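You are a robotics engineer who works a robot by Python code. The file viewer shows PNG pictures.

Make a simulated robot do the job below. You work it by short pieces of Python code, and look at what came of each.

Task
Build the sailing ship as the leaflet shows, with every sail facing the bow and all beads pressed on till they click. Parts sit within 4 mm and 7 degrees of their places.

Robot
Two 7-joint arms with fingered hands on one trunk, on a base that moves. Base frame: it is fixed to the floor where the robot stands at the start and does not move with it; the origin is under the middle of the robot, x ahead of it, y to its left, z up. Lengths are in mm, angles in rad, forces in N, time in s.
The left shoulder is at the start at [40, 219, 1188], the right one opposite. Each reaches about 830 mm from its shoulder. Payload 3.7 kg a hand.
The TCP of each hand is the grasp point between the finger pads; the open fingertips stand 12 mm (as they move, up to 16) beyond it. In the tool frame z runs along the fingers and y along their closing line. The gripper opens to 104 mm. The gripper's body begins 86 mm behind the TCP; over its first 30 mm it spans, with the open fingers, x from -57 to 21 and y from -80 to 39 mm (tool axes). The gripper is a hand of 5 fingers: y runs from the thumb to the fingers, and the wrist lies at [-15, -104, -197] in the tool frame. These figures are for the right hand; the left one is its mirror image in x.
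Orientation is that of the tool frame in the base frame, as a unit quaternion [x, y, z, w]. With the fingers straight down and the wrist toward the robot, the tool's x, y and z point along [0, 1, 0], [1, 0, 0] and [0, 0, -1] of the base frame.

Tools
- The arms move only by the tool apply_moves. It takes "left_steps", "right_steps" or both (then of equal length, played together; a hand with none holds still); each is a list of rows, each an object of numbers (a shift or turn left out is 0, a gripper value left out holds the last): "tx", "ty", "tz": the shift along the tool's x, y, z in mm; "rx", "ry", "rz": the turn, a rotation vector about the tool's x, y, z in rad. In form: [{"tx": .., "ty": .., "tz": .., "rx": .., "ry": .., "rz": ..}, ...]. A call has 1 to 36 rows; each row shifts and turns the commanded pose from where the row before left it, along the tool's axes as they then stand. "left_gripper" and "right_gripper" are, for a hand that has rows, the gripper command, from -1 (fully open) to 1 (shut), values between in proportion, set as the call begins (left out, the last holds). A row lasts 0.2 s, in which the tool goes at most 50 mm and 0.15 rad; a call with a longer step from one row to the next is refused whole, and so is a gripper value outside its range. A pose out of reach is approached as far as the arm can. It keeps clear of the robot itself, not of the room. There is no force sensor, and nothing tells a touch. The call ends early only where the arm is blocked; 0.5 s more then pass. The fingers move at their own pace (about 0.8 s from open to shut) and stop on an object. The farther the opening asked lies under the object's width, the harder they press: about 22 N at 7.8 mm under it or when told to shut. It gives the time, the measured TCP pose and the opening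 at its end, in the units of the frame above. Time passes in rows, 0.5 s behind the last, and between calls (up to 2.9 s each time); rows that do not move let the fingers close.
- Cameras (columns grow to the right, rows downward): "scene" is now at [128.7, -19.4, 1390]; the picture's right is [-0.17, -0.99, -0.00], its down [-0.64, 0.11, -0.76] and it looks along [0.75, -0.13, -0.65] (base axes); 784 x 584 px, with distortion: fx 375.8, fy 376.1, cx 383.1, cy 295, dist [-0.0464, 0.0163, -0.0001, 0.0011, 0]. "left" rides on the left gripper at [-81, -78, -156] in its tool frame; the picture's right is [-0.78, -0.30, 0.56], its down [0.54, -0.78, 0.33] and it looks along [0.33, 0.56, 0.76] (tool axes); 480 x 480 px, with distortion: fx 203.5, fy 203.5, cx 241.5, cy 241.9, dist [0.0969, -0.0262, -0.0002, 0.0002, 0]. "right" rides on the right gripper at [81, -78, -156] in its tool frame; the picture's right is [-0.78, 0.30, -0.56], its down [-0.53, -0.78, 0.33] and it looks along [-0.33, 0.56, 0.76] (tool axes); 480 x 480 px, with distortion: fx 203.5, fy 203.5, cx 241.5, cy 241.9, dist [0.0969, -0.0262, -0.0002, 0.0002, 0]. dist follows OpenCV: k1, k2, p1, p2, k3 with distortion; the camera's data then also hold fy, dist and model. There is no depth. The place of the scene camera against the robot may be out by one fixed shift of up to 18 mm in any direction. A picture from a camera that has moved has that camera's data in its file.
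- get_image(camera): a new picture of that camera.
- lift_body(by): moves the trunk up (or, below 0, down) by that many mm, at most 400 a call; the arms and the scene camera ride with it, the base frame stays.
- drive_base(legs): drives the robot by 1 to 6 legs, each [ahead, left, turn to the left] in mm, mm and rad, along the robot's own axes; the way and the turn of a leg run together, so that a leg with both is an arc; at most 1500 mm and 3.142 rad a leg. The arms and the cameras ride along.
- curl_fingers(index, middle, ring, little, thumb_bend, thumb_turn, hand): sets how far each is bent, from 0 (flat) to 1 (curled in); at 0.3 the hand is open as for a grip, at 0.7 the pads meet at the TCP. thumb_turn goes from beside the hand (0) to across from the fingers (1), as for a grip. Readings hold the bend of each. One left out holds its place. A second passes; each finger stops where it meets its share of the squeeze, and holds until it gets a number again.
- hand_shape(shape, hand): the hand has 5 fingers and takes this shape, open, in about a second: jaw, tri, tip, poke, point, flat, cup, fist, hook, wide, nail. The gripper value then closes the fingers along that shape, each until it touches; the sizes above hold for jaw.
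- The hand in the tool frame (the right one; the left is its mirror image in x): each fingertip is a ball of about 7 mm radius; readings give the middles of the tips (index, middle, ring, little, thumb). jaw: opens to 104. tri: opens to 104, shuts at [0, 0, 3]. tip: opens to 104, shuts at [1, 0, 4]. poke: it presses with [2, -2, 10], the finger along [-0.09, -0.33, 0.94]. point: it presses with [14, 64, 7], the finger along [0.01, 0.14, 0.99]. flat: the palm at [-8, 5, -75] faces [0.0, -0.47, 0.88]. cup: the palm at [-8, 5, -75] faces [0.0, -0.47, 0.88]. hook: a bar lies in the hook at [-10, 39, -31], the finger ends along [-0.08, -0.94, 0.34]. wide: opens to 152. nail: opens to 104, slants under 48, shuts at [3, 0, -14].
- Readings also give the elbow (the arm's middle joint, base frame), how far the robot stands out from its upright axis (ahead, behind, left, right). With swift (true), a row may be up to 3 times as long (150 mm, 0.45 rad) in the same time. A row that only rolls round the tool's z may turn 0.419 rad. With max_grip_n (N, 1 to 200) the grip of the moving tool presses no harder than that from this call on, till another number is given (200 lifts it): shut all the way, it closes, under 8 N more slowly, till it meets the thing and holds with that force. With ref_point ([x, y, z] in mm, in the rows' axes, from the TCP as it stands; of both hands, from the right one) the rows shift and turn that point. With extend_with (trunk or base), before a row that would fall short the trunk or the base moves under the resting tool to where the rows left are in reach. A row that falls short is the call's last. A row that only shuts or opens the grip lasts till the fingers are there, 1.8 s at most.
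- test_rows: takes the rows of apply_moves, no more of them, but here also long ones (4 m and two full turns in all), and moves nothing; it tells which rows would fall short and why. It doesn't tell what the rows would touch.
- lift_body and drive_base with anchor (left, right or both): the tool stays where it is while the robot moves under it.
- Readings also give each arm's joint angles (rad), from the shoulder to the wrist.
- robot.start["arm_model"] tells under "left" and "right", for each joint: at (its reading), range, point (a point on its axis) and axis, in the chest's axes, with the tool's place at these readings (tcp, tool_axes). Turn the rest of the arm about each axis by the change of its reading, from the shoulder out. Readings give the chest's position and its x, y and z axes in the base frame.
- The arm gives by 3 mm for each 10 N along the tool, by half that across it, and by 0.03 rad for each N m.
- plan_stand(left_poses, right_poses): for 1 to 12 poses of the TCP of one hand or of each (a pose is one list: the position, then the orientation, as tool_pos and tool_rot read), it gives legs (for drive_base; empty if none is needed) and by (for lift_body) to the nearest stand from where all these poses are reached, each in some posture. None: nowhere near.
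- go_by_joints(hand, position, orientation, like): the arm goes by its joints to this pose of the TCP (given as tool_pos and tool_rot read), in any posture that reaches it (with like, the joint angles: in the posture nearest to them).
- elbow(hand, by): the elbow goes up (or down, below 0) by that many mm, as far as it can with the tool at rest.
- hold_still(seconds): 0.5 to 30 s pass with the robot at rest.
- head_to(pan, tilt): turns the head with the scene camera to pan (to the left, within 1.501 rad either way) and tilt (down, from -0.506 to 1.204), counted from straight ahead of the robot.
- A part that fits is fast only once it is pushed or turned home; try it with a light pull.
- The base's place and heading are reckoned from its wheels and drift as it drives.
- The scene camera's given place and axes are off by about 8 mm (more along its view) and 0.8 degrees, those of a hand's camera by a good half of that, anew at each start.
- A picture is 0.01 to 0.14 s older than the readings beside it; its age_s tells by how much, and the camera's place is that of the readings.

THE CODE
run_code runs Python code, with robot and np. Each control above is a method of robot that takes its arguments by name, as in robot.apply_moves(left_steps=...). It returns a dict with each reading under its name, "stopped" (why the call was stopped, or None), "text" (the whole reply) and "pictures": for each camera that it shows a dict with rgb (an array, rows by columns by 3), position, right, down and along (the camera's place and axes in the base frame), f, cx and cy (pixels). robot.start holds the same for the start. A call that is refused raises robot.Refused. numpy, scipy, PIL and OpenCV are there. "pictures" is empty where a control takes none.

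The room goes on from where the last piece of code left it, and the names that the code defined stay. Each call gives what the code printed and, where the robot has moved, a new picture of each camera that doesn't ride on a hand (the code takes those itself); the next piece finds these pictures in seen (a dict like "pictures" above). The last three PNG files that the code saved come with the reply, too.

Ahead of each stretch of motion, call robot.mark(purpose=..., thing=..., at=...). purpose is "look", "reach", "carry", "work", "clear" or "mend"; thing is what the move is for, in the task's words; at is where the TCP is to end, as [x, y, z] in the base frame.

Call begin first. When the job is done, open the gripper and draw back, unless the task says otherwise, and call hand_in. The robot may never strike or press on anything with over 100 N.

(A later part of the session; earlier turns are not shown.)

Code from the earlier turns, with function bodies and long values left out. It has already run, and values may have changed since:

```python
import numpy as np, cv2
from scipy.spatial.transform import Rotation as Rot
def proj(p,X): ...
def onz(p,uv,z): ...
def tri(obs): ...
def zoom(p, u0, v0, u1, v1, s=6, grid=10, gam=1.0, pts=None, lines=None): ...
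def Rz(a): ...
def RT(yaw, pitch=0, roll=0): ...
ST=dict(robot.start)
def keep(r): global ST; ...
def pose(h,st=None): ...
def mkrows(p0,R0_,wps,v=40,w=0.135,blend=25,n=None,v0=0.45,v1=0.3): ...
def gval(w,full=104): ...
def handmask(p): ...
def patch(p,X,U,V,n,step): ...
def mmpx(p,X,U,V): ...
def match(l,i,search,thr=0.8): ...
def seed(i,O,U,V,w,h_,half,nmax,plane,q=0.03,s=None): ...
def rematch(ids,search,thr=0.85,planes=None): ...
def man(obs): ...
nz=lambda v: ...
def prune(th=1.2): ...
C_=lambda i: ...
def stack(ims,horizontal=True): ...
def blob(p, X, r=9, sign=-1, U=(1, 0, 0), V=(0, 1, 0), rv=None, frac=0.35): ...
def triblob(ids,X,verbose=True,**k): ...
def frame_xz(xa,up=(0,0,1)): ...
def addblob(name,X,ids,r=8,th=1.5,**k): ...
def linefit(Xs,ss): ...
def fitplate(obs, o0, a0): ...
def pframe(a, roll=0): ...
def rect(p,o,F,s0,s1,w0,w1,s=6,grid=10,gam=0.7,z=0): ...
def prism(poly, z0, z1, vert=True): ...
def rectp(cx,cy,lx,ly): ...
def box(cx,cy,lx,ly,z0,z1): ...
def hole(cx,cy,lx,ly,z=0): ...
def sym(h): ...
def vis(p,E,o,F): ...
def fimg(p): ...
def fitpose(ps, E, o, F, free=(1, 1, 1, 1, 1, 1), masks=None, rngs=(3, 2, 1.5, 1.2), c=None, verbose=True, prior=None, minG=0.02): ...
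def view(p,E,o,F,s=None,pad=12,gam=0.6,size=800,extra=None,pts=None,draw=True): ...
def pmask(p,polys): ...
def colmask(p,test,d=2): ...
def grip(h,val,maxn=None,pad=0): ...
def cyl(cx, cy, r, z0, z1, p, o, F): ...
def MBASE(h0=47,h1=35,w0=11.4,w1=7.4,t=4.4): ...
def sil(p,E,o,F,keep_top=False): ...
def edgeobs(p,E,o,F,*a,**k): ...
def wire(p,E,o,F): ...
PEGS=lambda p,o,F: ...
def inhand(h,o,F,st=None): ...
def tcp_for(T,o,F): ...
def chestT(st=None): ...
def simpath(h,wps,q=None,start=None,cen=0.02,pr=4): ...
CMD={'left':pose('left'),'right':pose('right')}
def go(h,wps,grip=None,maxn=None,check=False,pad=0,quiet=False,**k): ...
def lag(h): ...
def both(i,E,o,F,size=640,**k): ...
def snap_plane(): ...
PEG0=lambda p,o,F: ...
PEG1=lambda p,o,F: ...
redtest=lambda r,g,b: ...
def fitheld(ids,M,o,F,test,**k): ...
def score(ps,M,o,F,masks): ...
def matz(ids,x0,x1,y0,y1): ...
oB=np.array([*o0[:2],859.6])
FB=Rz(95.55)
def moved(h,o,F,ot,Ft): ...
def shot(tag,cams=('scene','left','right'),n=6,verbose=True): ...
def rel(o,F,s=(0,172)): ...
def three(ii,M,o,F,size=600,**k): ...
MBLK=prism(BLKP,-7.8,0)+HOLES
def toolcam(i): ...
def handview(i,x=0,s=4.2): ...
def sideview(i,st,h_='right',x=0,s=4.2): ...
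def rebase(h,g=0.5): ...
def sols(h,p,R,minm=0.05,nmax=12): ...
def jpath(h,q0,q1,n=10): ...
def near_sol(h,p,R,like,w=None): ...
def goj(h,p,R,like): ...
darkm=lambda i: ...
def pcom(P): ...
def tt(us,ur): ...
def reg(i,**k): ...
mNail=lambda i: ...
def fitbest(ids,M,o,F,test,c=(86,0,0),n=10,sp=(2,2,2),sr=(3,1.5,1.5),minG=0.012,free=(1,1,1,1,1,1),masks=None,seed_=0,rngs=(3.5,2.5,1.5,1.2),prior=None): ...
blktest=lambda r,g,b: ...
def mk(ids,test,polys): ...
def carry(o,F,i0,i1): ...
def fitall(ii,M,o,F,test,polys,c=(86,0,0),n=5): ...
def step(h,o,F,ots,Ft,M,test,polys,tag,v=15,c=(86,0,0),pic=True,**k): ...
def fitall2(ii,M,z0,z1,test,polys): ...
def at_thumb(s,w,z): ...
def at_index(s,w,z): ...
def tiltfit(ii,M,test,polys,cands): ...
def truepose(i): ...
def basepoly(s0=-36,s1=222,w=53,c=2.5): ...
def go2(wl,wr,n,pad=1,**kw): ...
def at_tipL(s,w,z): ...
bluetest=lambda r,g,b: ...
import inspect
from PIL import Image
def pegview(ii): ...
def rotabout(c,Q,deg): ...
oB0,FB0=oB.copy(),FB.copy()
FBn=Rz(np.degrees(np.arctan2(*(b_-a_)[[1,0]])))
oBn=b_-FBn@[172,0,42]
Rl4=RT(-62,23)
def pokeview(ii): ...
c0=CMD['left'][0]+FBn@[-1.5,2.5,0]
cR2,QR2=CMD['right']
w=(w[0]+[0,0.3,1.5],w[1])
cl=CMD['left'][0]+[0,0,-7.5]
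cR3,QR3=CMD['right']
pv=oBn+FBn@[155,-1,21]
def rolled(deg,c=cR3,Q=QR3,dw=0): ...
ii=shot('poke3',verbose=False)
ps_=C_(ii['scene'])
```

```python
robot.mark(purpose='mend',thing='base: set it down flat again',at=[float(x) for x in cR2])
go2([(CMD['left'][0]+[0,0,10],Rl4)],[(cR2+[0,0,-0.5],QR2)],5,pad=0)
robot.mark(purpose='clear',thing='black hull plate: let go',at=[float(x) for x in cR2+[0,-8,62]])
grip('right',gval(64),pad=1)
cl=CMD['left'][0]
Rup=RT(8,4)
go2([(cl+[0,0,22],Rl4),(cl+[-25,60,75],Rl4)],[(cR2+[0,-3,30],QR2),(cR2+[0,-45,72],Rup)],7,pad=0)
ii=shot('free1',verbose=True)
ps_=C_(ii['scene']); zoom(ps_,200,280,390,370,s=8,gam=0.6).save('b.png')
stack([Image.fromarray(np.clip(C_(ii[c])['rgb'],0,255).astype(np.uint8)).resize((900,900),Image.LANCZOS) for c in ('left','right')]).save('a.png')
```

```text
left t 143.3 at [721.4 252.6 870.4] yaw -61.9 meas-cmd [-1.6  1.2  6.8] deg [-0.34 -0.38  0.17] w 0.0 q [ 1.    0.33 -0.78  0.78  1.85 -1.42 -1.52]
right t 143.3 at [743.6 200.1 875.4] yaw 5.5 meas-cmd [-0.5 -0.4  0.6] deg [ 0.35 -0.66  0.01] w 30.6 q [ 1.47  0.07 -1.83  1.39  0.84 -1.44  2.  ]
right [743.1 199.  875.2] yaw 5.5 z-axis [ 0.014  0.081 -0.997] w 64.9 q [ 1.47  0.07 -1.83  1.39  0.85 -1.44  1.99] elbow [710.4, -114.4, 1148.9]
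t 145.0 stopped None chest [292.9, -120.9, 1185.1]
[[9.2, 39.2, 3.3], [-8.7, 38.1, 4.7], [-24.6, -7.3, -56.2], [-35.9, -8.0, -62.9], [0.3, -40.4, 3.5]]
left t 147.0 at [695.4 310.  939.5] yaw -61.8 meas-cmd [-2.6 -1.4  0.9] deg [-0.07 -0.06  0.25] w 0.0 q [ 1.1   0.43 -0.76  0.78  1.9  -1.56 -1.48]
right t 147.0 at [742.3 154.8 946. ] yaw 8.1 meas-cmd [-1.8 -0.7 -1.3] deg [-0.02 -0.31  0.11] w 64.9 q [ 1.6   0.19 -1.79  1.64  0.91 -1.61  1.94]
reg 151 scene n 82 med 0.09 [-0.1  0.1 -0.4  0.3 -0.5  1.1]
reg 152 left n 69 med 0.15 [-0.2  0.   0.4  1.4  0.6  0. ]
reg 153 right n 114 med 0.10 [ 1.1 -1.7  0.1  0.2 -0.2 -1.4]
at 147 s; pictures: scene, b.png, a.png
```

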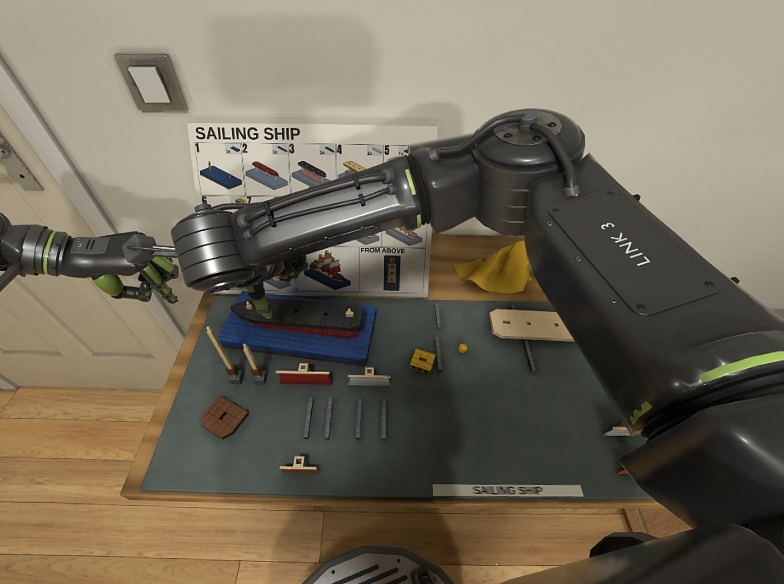

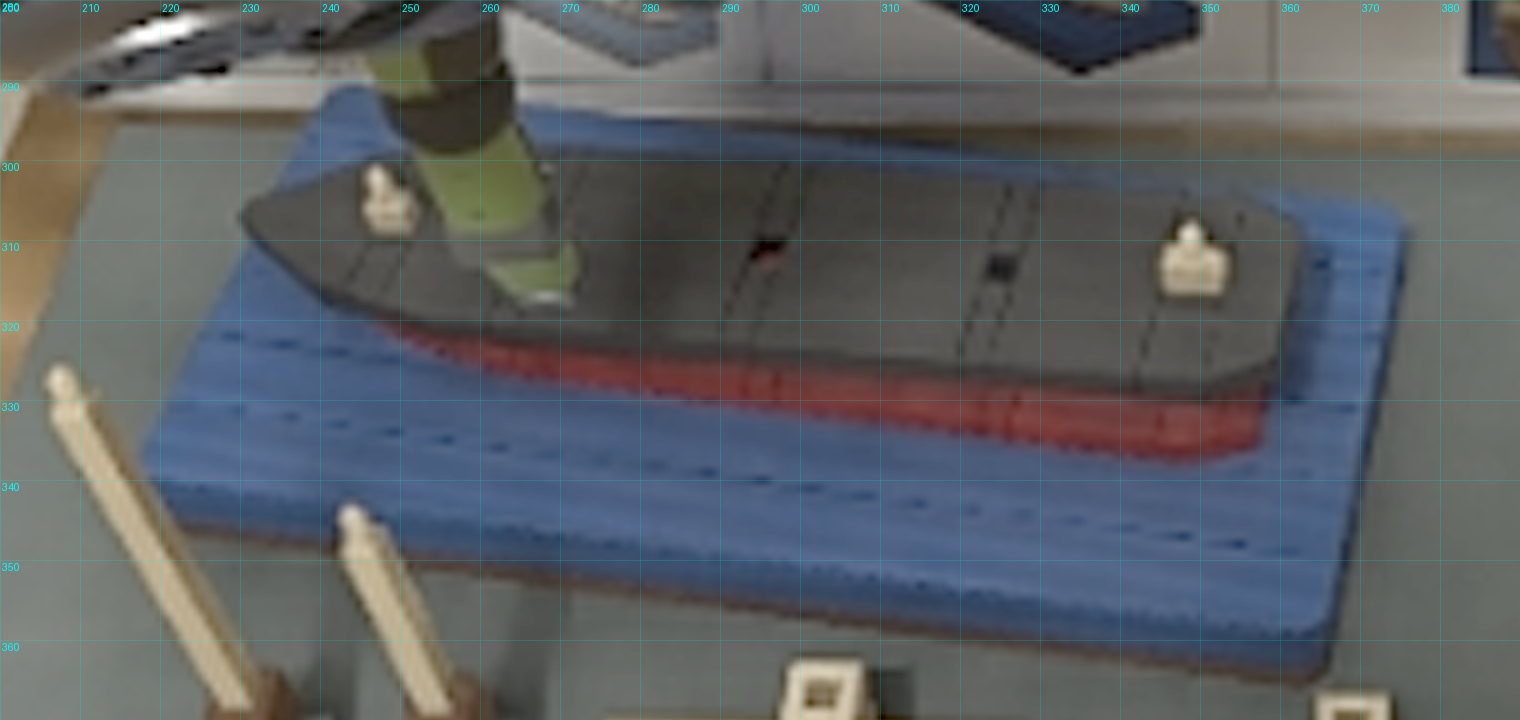

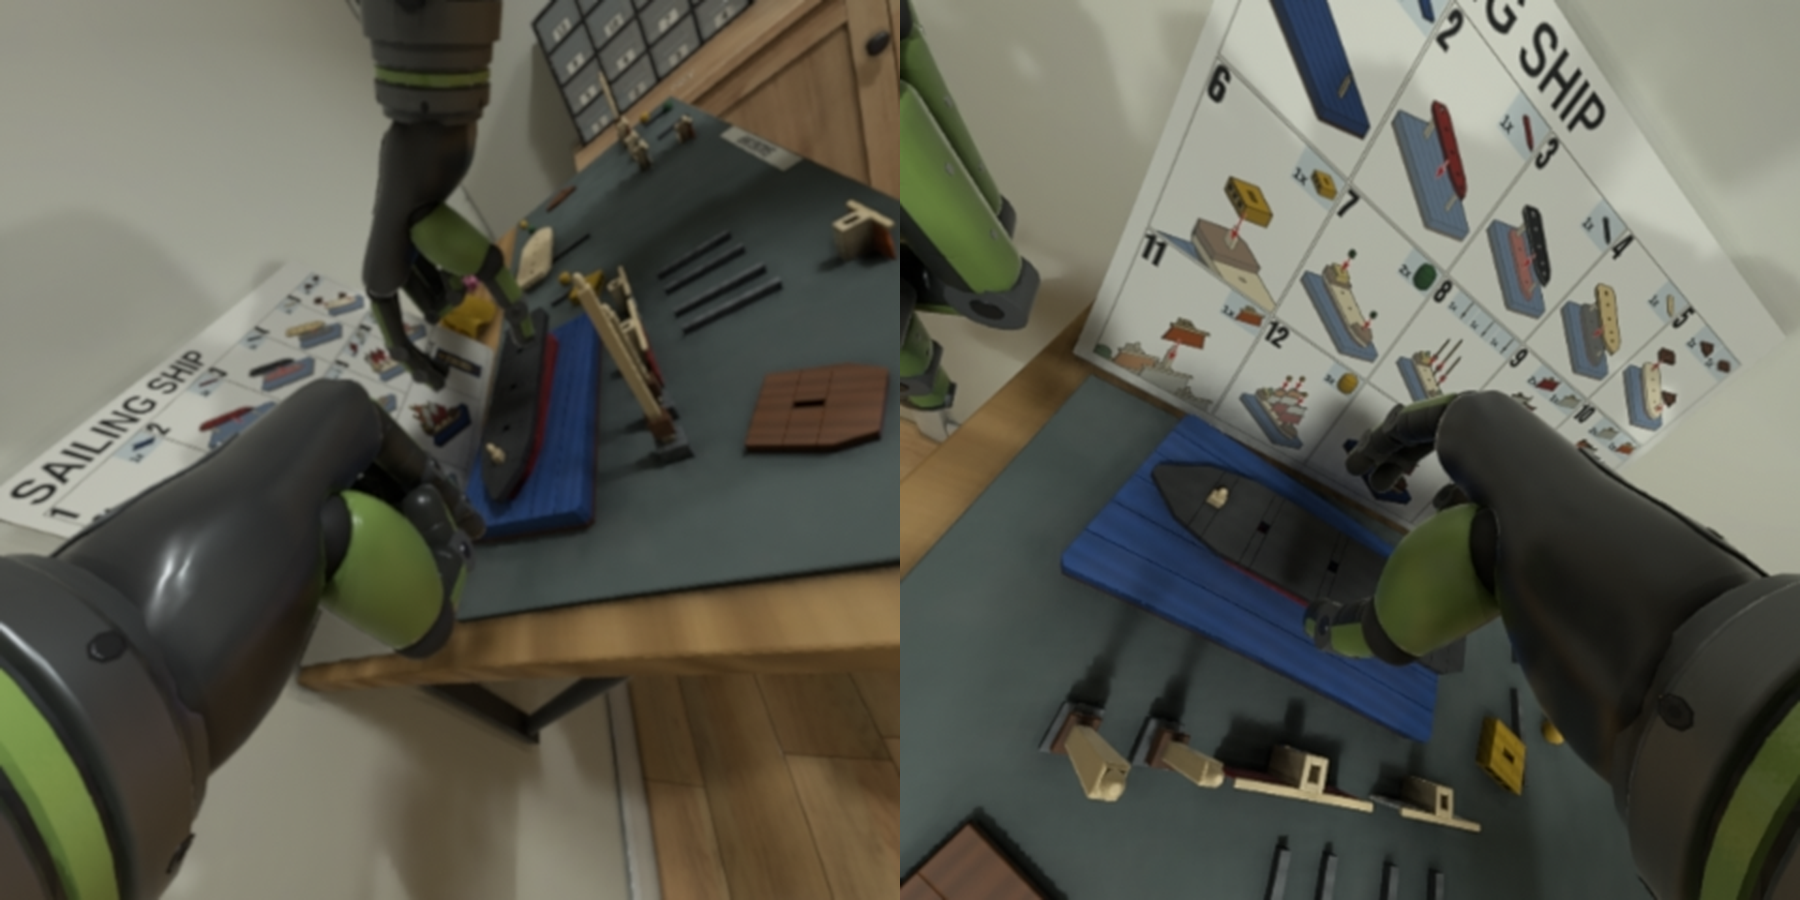

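```python
ids=list(ii.values()); ps=[C_(i) for i in ids]
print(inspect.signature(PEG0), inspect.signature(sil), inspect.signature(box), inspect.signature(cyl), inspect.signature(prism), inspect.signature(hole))
print(np.round([e[0] for e in PEGS(ps[0],oB,FB)],1))
a_=np.ravel(onz(ps[0],[348.8,308.6],oB[2]+54)); b_=np.ravel(onz(ps[0],[246.8,301.8],oB[2]+42))
print(a_,b_,np.linalg.norm((a_-b_)[:2]))
u=np.ravel(proj(ps[2],b_)); ul=np.ravel(proj(ps[1],b_)); ul2=np.ravel(proj(ps[1],a_))
stack([zoom(ps[2],int(u[0])-20,int(u[1])-20,int(u[0])+20,int(u[1])+20,s=16,gam=0.6,pts=[b_]),zoom(ps[1],int(ul[0])-20,int(ul[1])-20,int(ul[0])+20,int(ul[1])+20,s=16,gam=0.6,pts=[b_]),zoom(ps[1],int(ul2[0])-20,int(ul2[1])-20,int(ul2[0])+20,int(ul2[1])+20,s=16,gam=0.6,pts=[a_])]).save('a.png')
zoom(ps[1],240,155,330,295,s=8,gam=0.5).save('b.png')
```

```text
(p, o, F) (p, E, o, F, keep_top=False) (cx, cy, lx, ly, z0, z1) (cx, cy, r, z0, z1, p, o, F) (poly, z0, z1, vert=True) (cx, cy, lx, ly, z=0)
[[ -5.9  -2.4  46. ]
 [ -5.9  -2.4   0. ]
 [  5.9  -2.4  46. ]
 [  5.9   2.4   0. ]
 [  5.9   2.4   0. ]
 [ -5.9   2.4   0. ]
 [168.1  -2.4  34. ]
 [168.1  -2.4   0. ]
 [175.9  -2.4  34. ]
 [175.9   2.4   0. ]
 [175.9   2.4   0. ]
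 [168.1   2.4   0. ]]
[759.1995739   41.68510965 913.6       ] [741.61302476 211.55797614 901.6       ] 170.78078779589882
at 147 s; pictures: a.png, b.png
```

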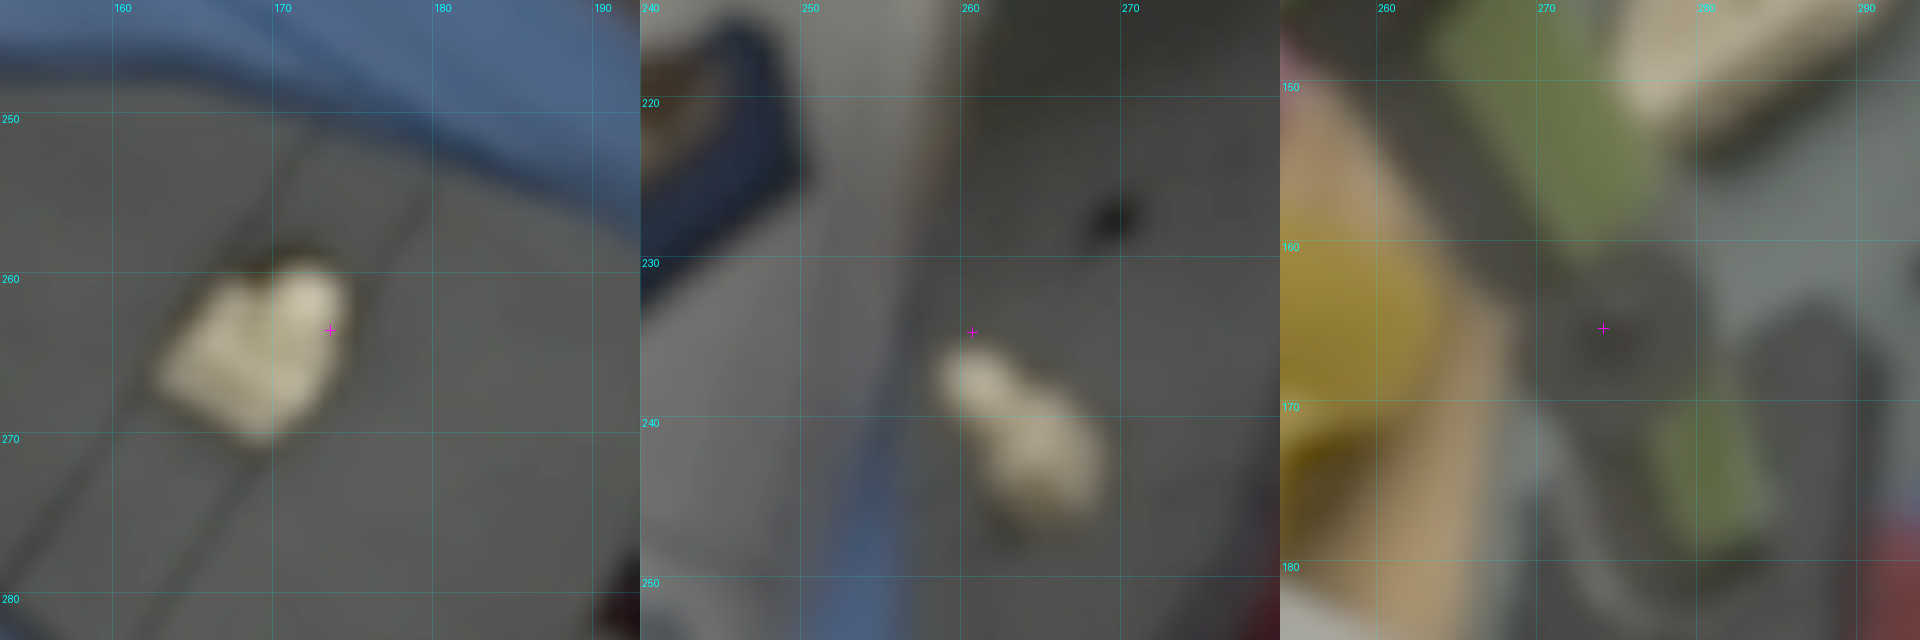

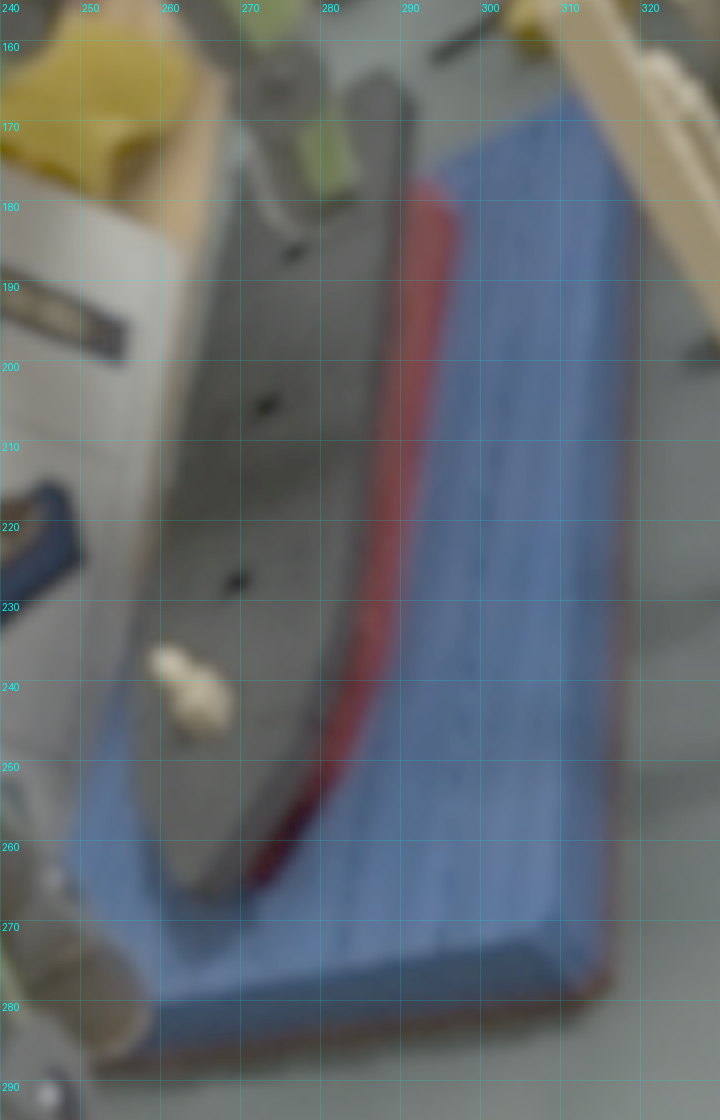

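```python
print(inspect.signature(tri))
bp=tri([(ps[2],(172.0,261.6)),(ps[1],(260.7,237.5)),(ps[0],(246.8,301.8))]); print(bp)
bpw=np.ravel(bp[0] if isinstance(bp,tuple) else bp)
FBn=Rz(96.0); oBn=np.array([bpw[0],bpw[1],oB0[2]])-FBn@[172,0,0]
F0=FBn@Rot.from_rotvec([0,np.radians(4.3),0]).as_matrix()
ms=mk(ids,blktest,{})
oK_,FK_=fitbest(ids,MBLK,oBn+[0,0,35.5],F0,None,masks=ms,n=8,sp=(1,1,1),sr=(1.5,.5,.5),rngs=(3,2,1.5,1.2))
print(oK_,oK_+FK_@[172,0,0],np.round(Rot.from_matrix(FK_).as_euler('ZYX',degrees=True),2),oBn)
three(ii,MBLK,oK_,FK_,640,pad=10,gam=0.5)
```

```text
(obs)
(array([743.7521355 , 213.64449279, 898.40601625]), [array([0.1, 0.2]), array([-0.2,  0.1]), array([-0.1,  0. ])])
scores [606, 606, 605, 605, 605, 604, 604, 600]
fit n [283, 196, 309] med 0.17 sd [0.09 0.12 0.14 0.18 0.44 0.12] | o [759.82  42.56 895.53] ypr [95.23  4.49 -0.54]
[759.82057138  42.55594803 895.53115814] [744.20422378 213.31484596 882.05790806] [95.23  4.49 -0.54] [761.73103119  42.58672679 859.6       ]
at 147 s; pictures: a.png
```

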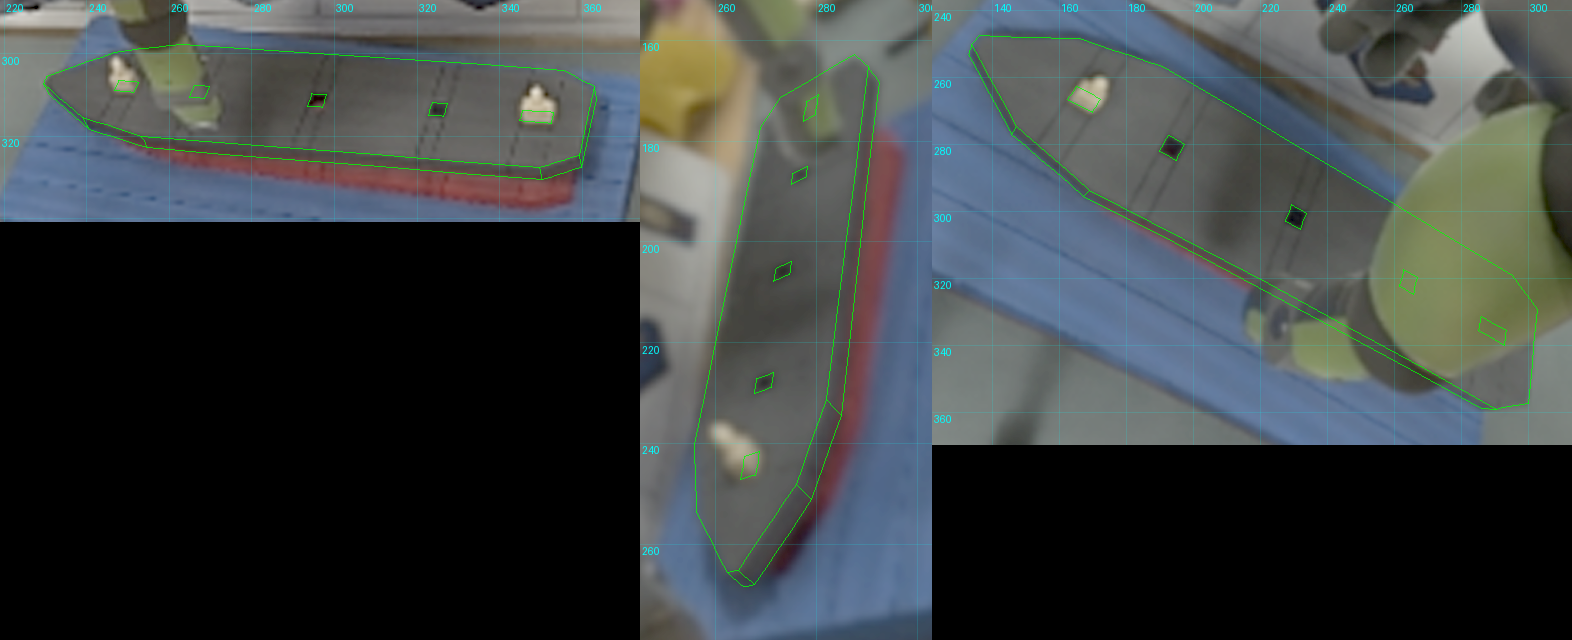

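```python
oB=np.array([759.85,42.25,859.6]); FB=Rz(95.23); oS=oB.copy(); oBn,FBn=oB,FB
Rp=RT(5.2,17); Tp=np.array([2.4,-0.2,3.9])
spot=oB+FB@[-14.3,0,37.1]
t1=spot+[0,0,16]-Rp@Tp
rows=mkrows(*CMD['right'],[(t1+[0,0,32],Rp),(t1,Rp)],v=35,blend=15)
t=robot.test_rows(right_steps=rows); print(t['text'])
if t['text'].startswith('every row'):
    robot.mark(purpose='mend',thing='black hull plate: press its high stern end down',at=[float(x) for x in t1])
    keep(robot.hand_shape(shape='poke',hand='right'))
    go('right',[(t1+[0,0,32],Rp),(t1+[1,0,0],Rp)],v=35,blend=15,pad=1)
    ii=shot('sp0',verbose=False)
def sternview(ii):
    pr_,Rr_=pose('right'); T_=np.array(ST['right_fingertips'][0]); tipw=pr_+Rr_@T_; print('tip',T_,np.round(FB.T@(tipw-oB),1))
    pt_,Rt_=truepose(ii['right']); tw=pt_+Rt_@T_; print('true',np.round(FB.T@(tw-oB),1))
    out=[]
    for cam,r_,s_ in (('scene',30,10),('right',50,6),('left',30,10)):
        p=C_(ii[cam]); uv=np.ravel(proj(p,oB+FB@[-5,0,38]))
        out.append(zoom(p,int(uv[0])-r_,int(uv[1])-r_,int(uv[0])+r_,int(uv[1])+r_,s=s_,gam=0.55,pts=[tw,spot]))
    stack(out).save('a.png')
sternview(ii)
```

```text
every row is in reach
right fingertips at the last pose, as now bent (base frame): [[796.0, 37.0, 923.0], [798.0, 20.0, 923.0], [738.0, -2.0, 967.0], [736.0, -13.0, 972.0], [721.0, 22.0, 901.0]]
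right t 151.1 at [760.9  25.1 915.2] yaw 5.5 meas-cmd [-0.5 -0.4 -1.3] deg [-0.08 -0.02  0.28] w 0.0 q [ 1.57  0.46 -2.    2.09  0.58 -1.77  2.22]
tip [2.  0.3 3. ] [-15.2  -0.6  52.8]
true [-15.7   0.   53.2]
at 151 s; pictures: scene, a.png
```

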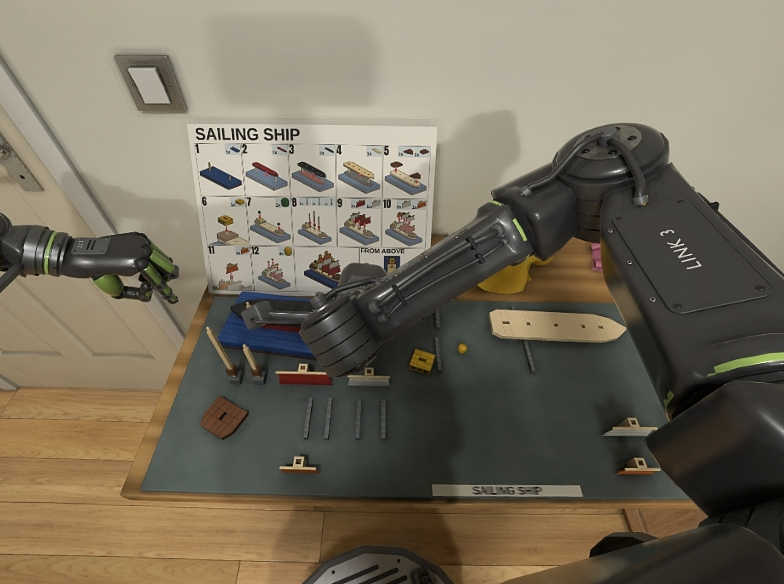

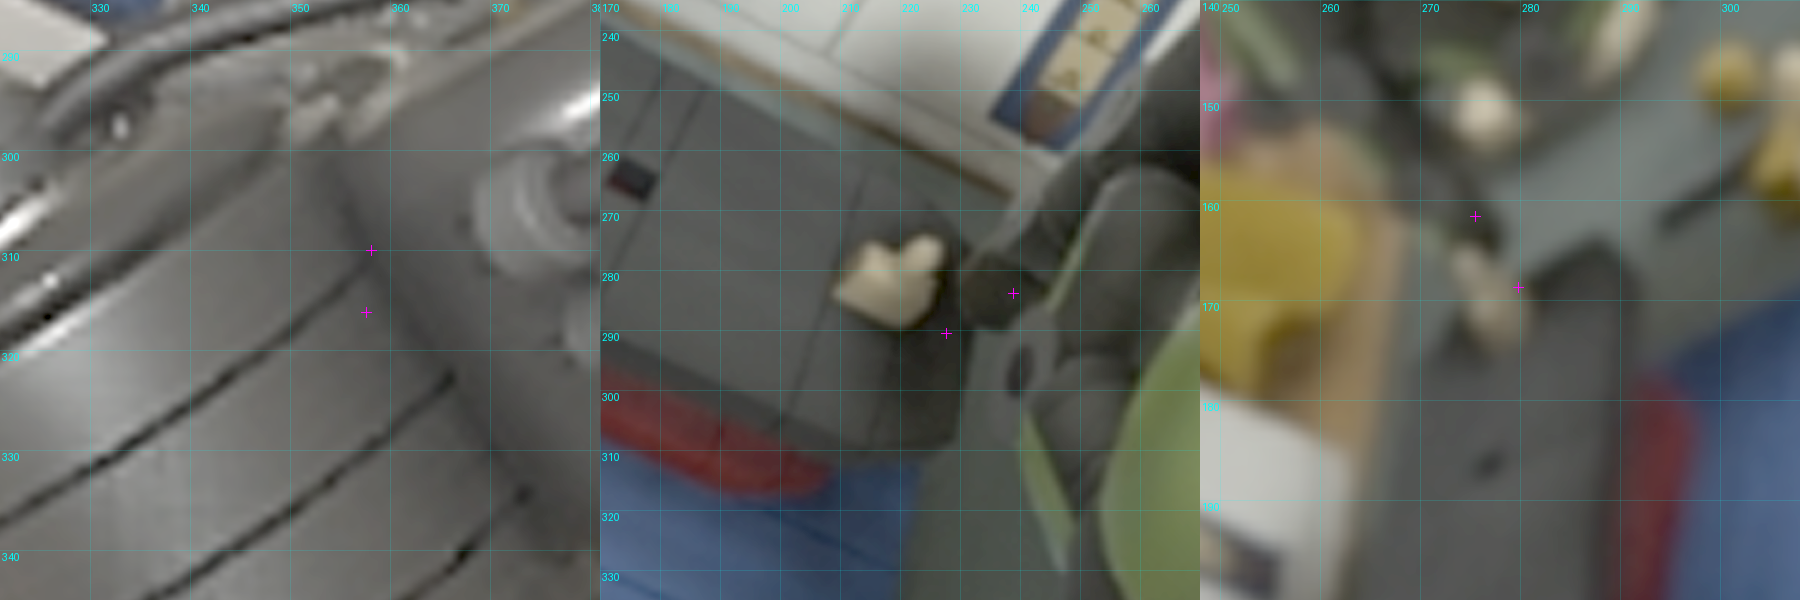

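```python
c0=CMD['right'][0]+FB@[0.6,0,0]; CP0=c0.copy()
go('right',[(c0+[0,0,-5],Rp),(c0+[0,0,-18],Rp)],v=3.5,blend=1,pad=1)
ii=shot('sp1',verbose=False); sternview(ii); print(ST['right_bend'])
```

```text
right t 153.4 at [760.2  26.9 906.9] yaw 5.1 meas-cmd [-1.2  0.8  8.4] deg [ 0.74 -1.05  0.07] w 0.0 q [ 1.54  0.45 -2.01  2.07  0.54 -1.78  2.24]
tip [ 1.6 -1.5  2.8] [-13.7   1.6  44.2]
true [-14.3   0.7  43.2]
[0.71, 0.93, 0.95, 0.96, 1.0, 1.0]
at 153 s; pictures: scene, a.png
```

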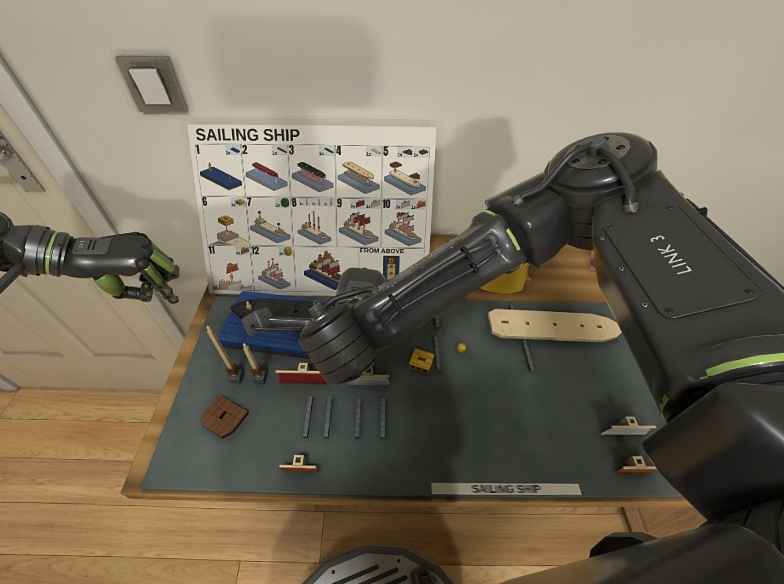

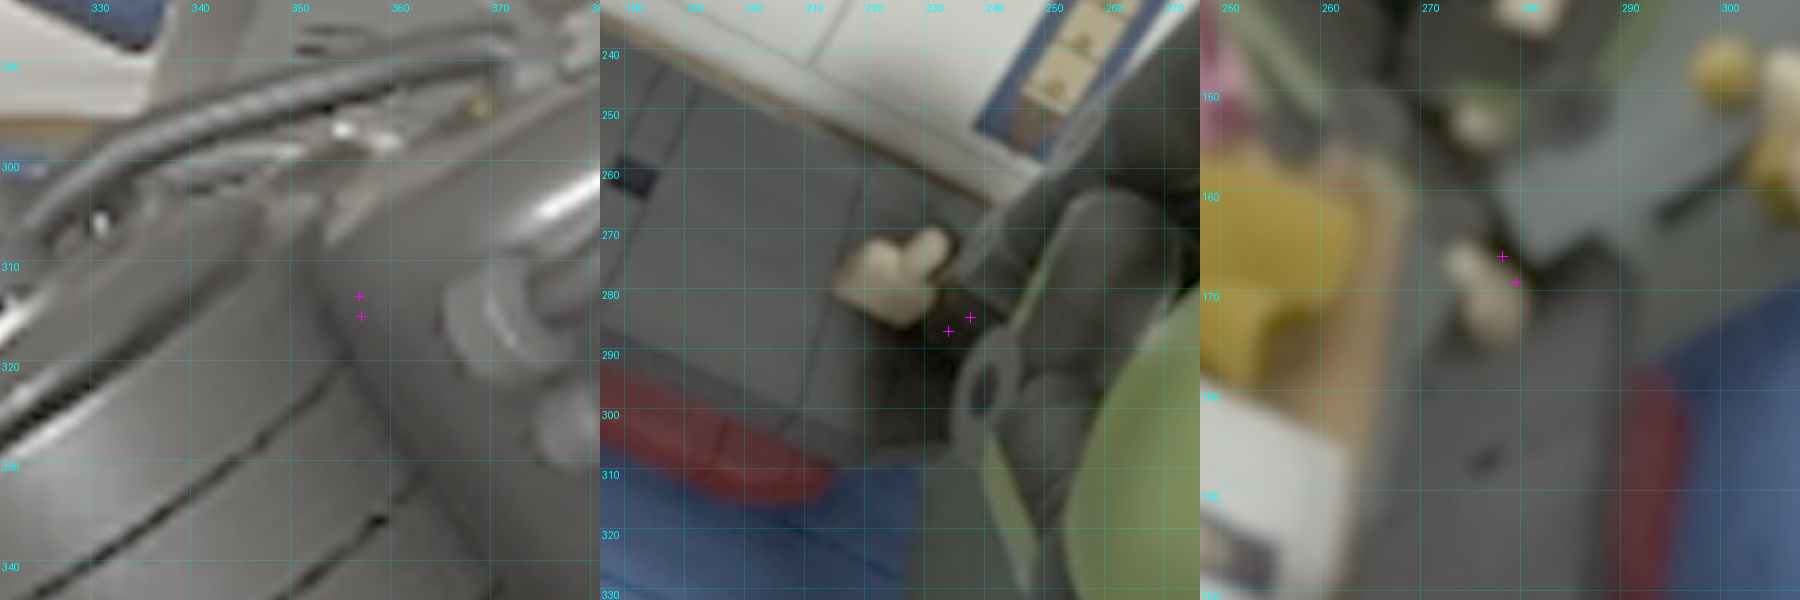

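```python
go('right',[(CP0+[0.5,0,-28.5],Rp)],n=5,v0=1,v1=1,blend=1,pad=1)
ii=shot('sp2',verbose=False); sternview(ii); print(ST['right_bend'])
```

```text
right t 154.8 at [758.9  27.2 907.1] yaw 4.8 meas-cmd [-3.   1.1 19.1] deg [ 1.12 -1.86 -0.04] w 0.0 q [ 1.55  0.44 -2.03  2.07  0.54 -1.77  2.26]
tip [ 1.7 -1.1  2.4] [-13.2   2.6  44.9]
true [-14.3   1.3  44.4]
[0.71, 0.93, 0.95, 0.96, 1.0, 1.0]
at 155 s; pictures: scene, a.png
```

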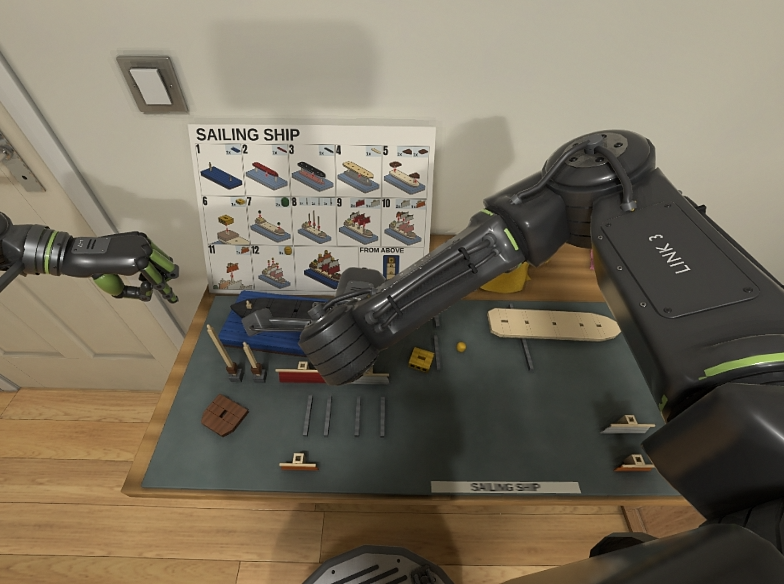

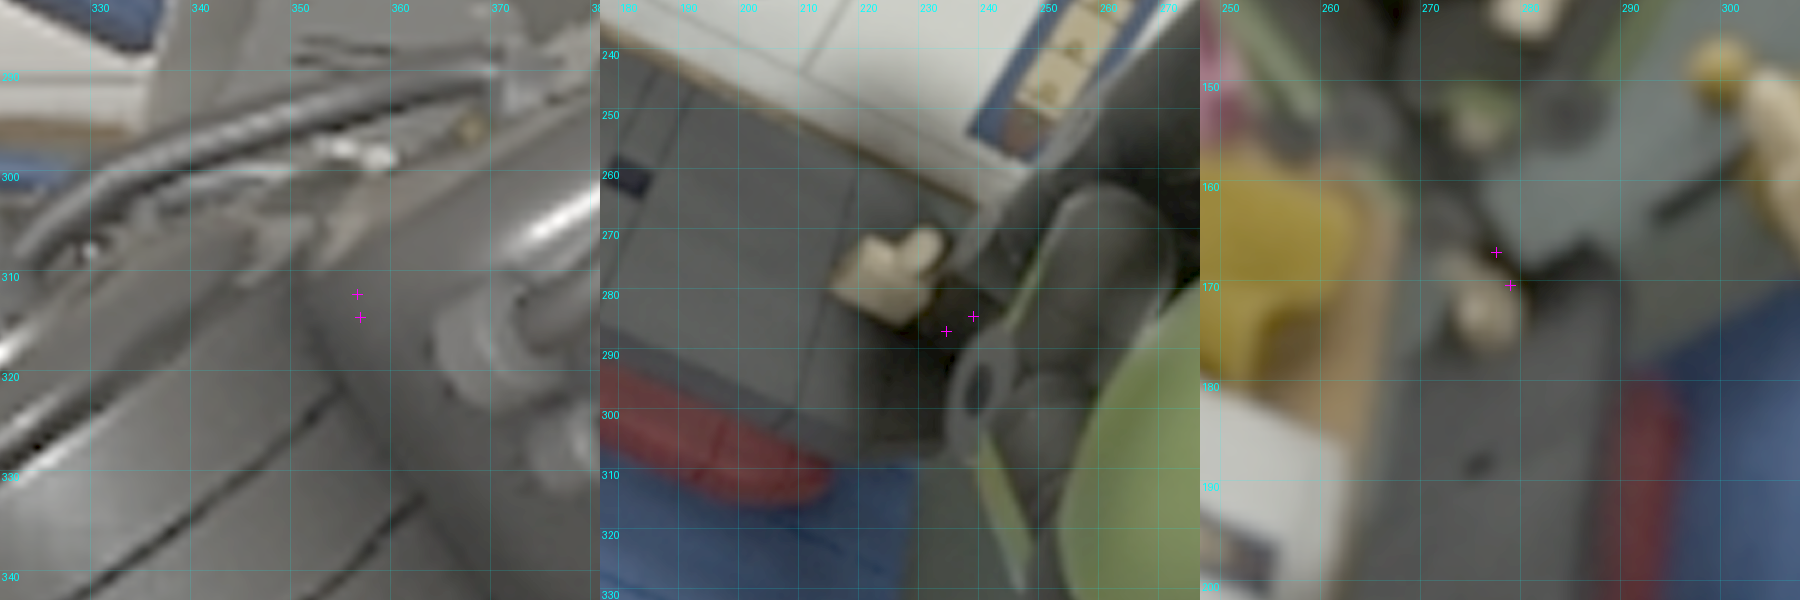

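```python
Tp=np.array([2.0,-0.5,3.0])
def tcp_tip(s,w,h): return oB+FB@[s,w,h]-Rp@Tp+[0.8,0.8,1.5]     # command that puts the tip centre there (free air)
def ptop(s): return 35.9-0.0785*s
def edgepress(s,w,via,depth=20):
    go('right',[(tcp_tip(*v_),Rp) for v_ in via]+[(tcp_tip(s,w,ptop(s)+13),Rp)],v=16,blend=4,quiet=True)
    go('right',[(tcp_tip(s,w,ptop(s)+7.5-depth)+[0.5,0,0],Rp)],n=7,v0=1,v1=0.6,blend=1,pad=1)
robot.mark(purpose='mend',thing='black hull plate: rock it by pressing on its near edge',at=[float(x) for x in tcp_tip(18,18,43)])
edgepress(18,18,[(-14.5,0,52),(-12,19,52)],depth=19)
ii=shot('sp3',verbose=False); spot=oB+FB@[18,18,ptop(18)]; sternview(ii)
def platefit(ii,o,F,**k):
    ids=list(ii.values()); ms=mk(ids,blktest,{})
    o,F=fitbest(ids,MBLK,o,F,None,masks=ms,n=6,sp=(.5,.5,1),sr=(2,.3,.3),rngs=(3,2,1.5,1.2),**k); rel(o,F); return o,F
oK2_,FK2_=platefit(ii,oK_,FK_)
stack([view(C_(i),MBLK,oK2_,FK2_,size=640,pad=10,gam=0.5) for i in ii.values()]).save('b.png')
```

```text
right t 158.6 at [739.   58.8 904.2] yaw 4.9 meas-cmd [-2.4  1.5 17.1] deg [ 1.09 -1.53  0.04] w 0.0 q [ 1.52  0.33 -1.99  1.99  0.57 -1.82  2.26]
tip [ 3.2 -1.1  1.2] [21.6 19.9 43.2]
true [20.5 20.2 42.9]
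scores [721, 715, 714, 713, 709, 707]
fit n [236, 181, 544] med 0.18 sd [0.2  0.15 0.22 0.23 0.23 0.22] | o [759.65  43.16 895.39] ypr [95.16  4.3  -0.96]
in ship frame:  [array([ 0.92,  0.12, 35.79]), array([ 1.7244e+02, -1.0000e-01,  2.2900e+01])] ypr [-0.07  4.3  -0.96]
at 159 s; pictures: scene, a.png, b.png
```

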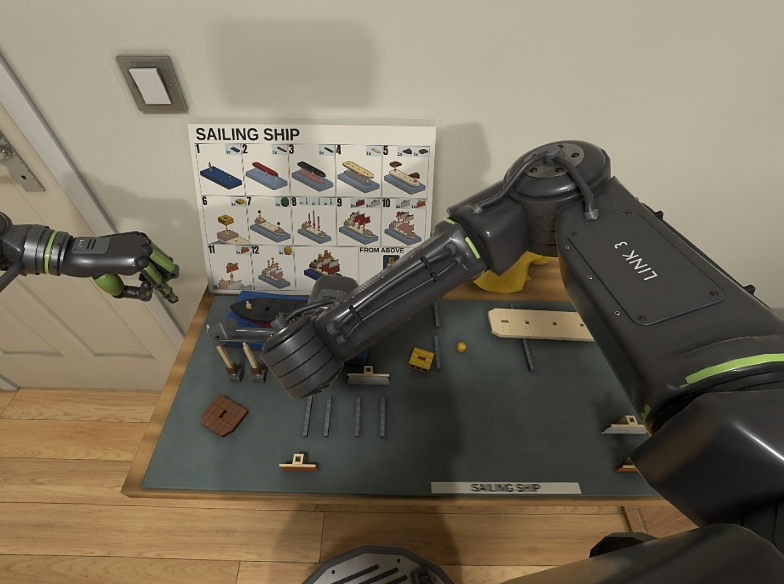

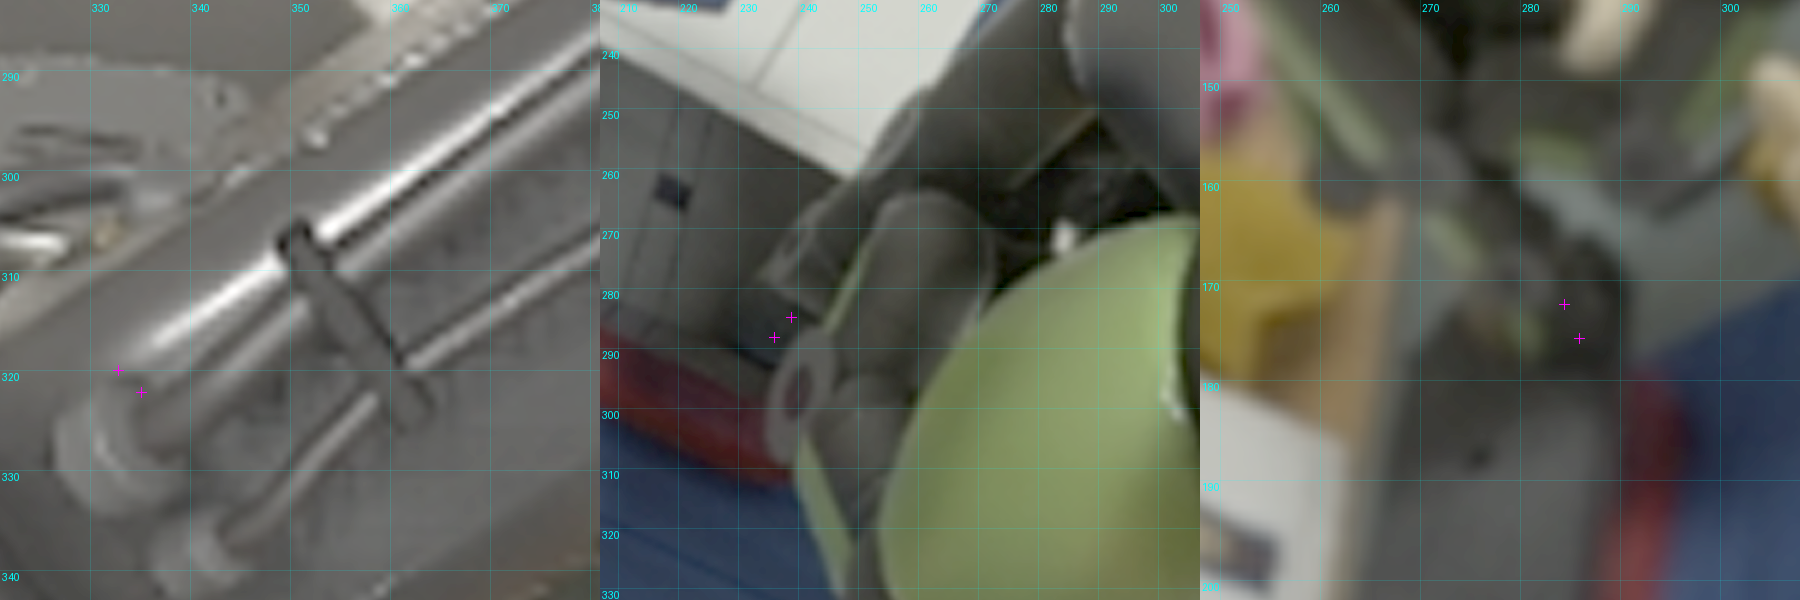

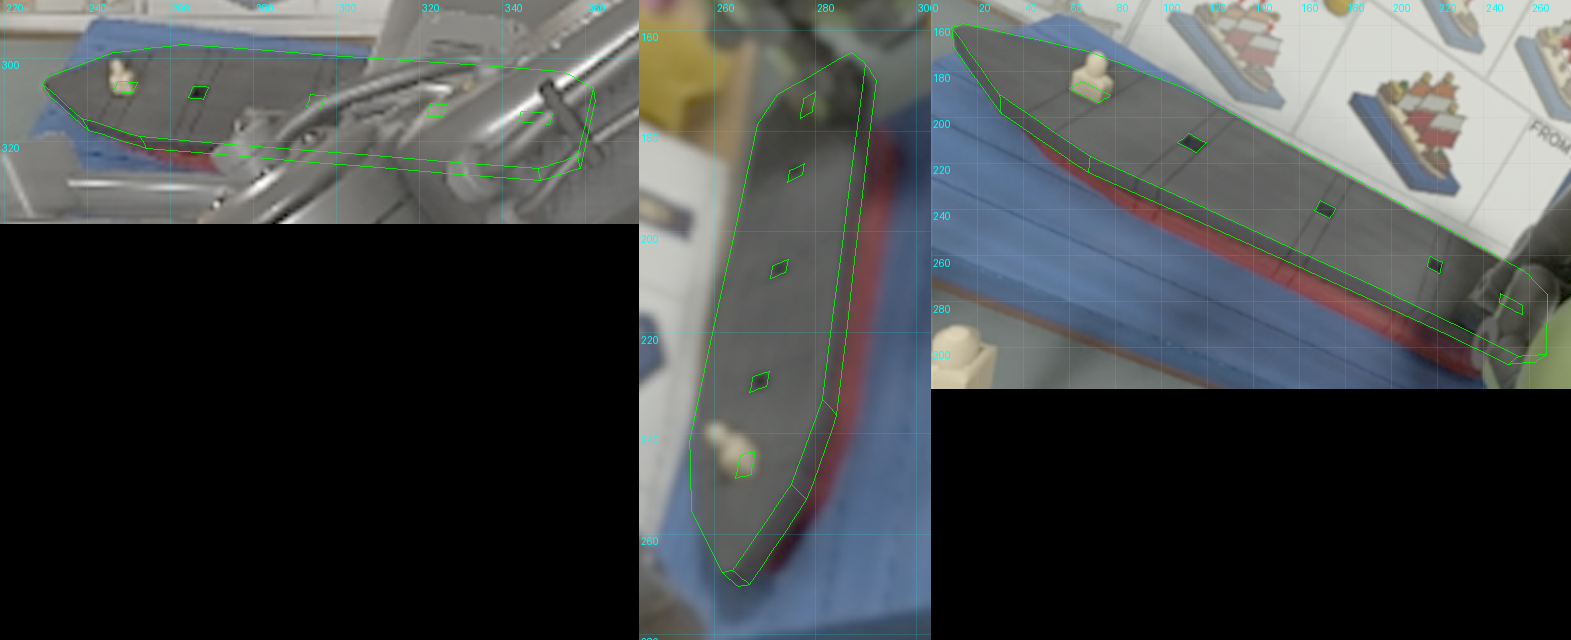

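```python
robot.mark(purpose='mend',thing='black hull plate: rock it by pressing on its far edge',at=[float(x) for x in tcp_tip(16,-21,43)])
edgepress(16,-21,[(16,18,50)],depth=20)
ii=shot('sp4',verbose=False); spot=oB+FB@[18,-19,ptop(18)]; sternview(ii)
oK2_,FK2_=platefit(ii,oK2_,FK2_)
stack([view(C_(i),MBLK,oK2_,FK2_,size=640,pad=10,gam=0.5) for i in ii.values()]).save('b.png')
```

```text
right t 162.1 at [778.8  62.4 898.3] yaw 5.1 meas-cmd [-1.6  3.5 12. ] deg [ 0.72 -0.88  0.14] w 0.0 q [ 1.53  0.39 -2.    1.91  0.56 -1.69  2.19]
tip [ 3.3 -1.8  2.9] [ 21.7 -19.9  35.4]
true [ 20.2 -20.5  34.5]
scores [643, 643, 642, 641, 640, 268]
fit n [183, 178, 580] med 0.19 sd [0.11 0.11 0.18 0.2  0.27 0.14] | o [759.93  43.58 895.53] ypr [95.07  4.31  1.88]
in ship frame:  [array([ 1.32, -0.2 , 35.93]), array([172.83,  -0.69,  22.99])] ypr [-0.16  4.31  1.88]
at 162 s; pictures: scene, a.png, b.png
```

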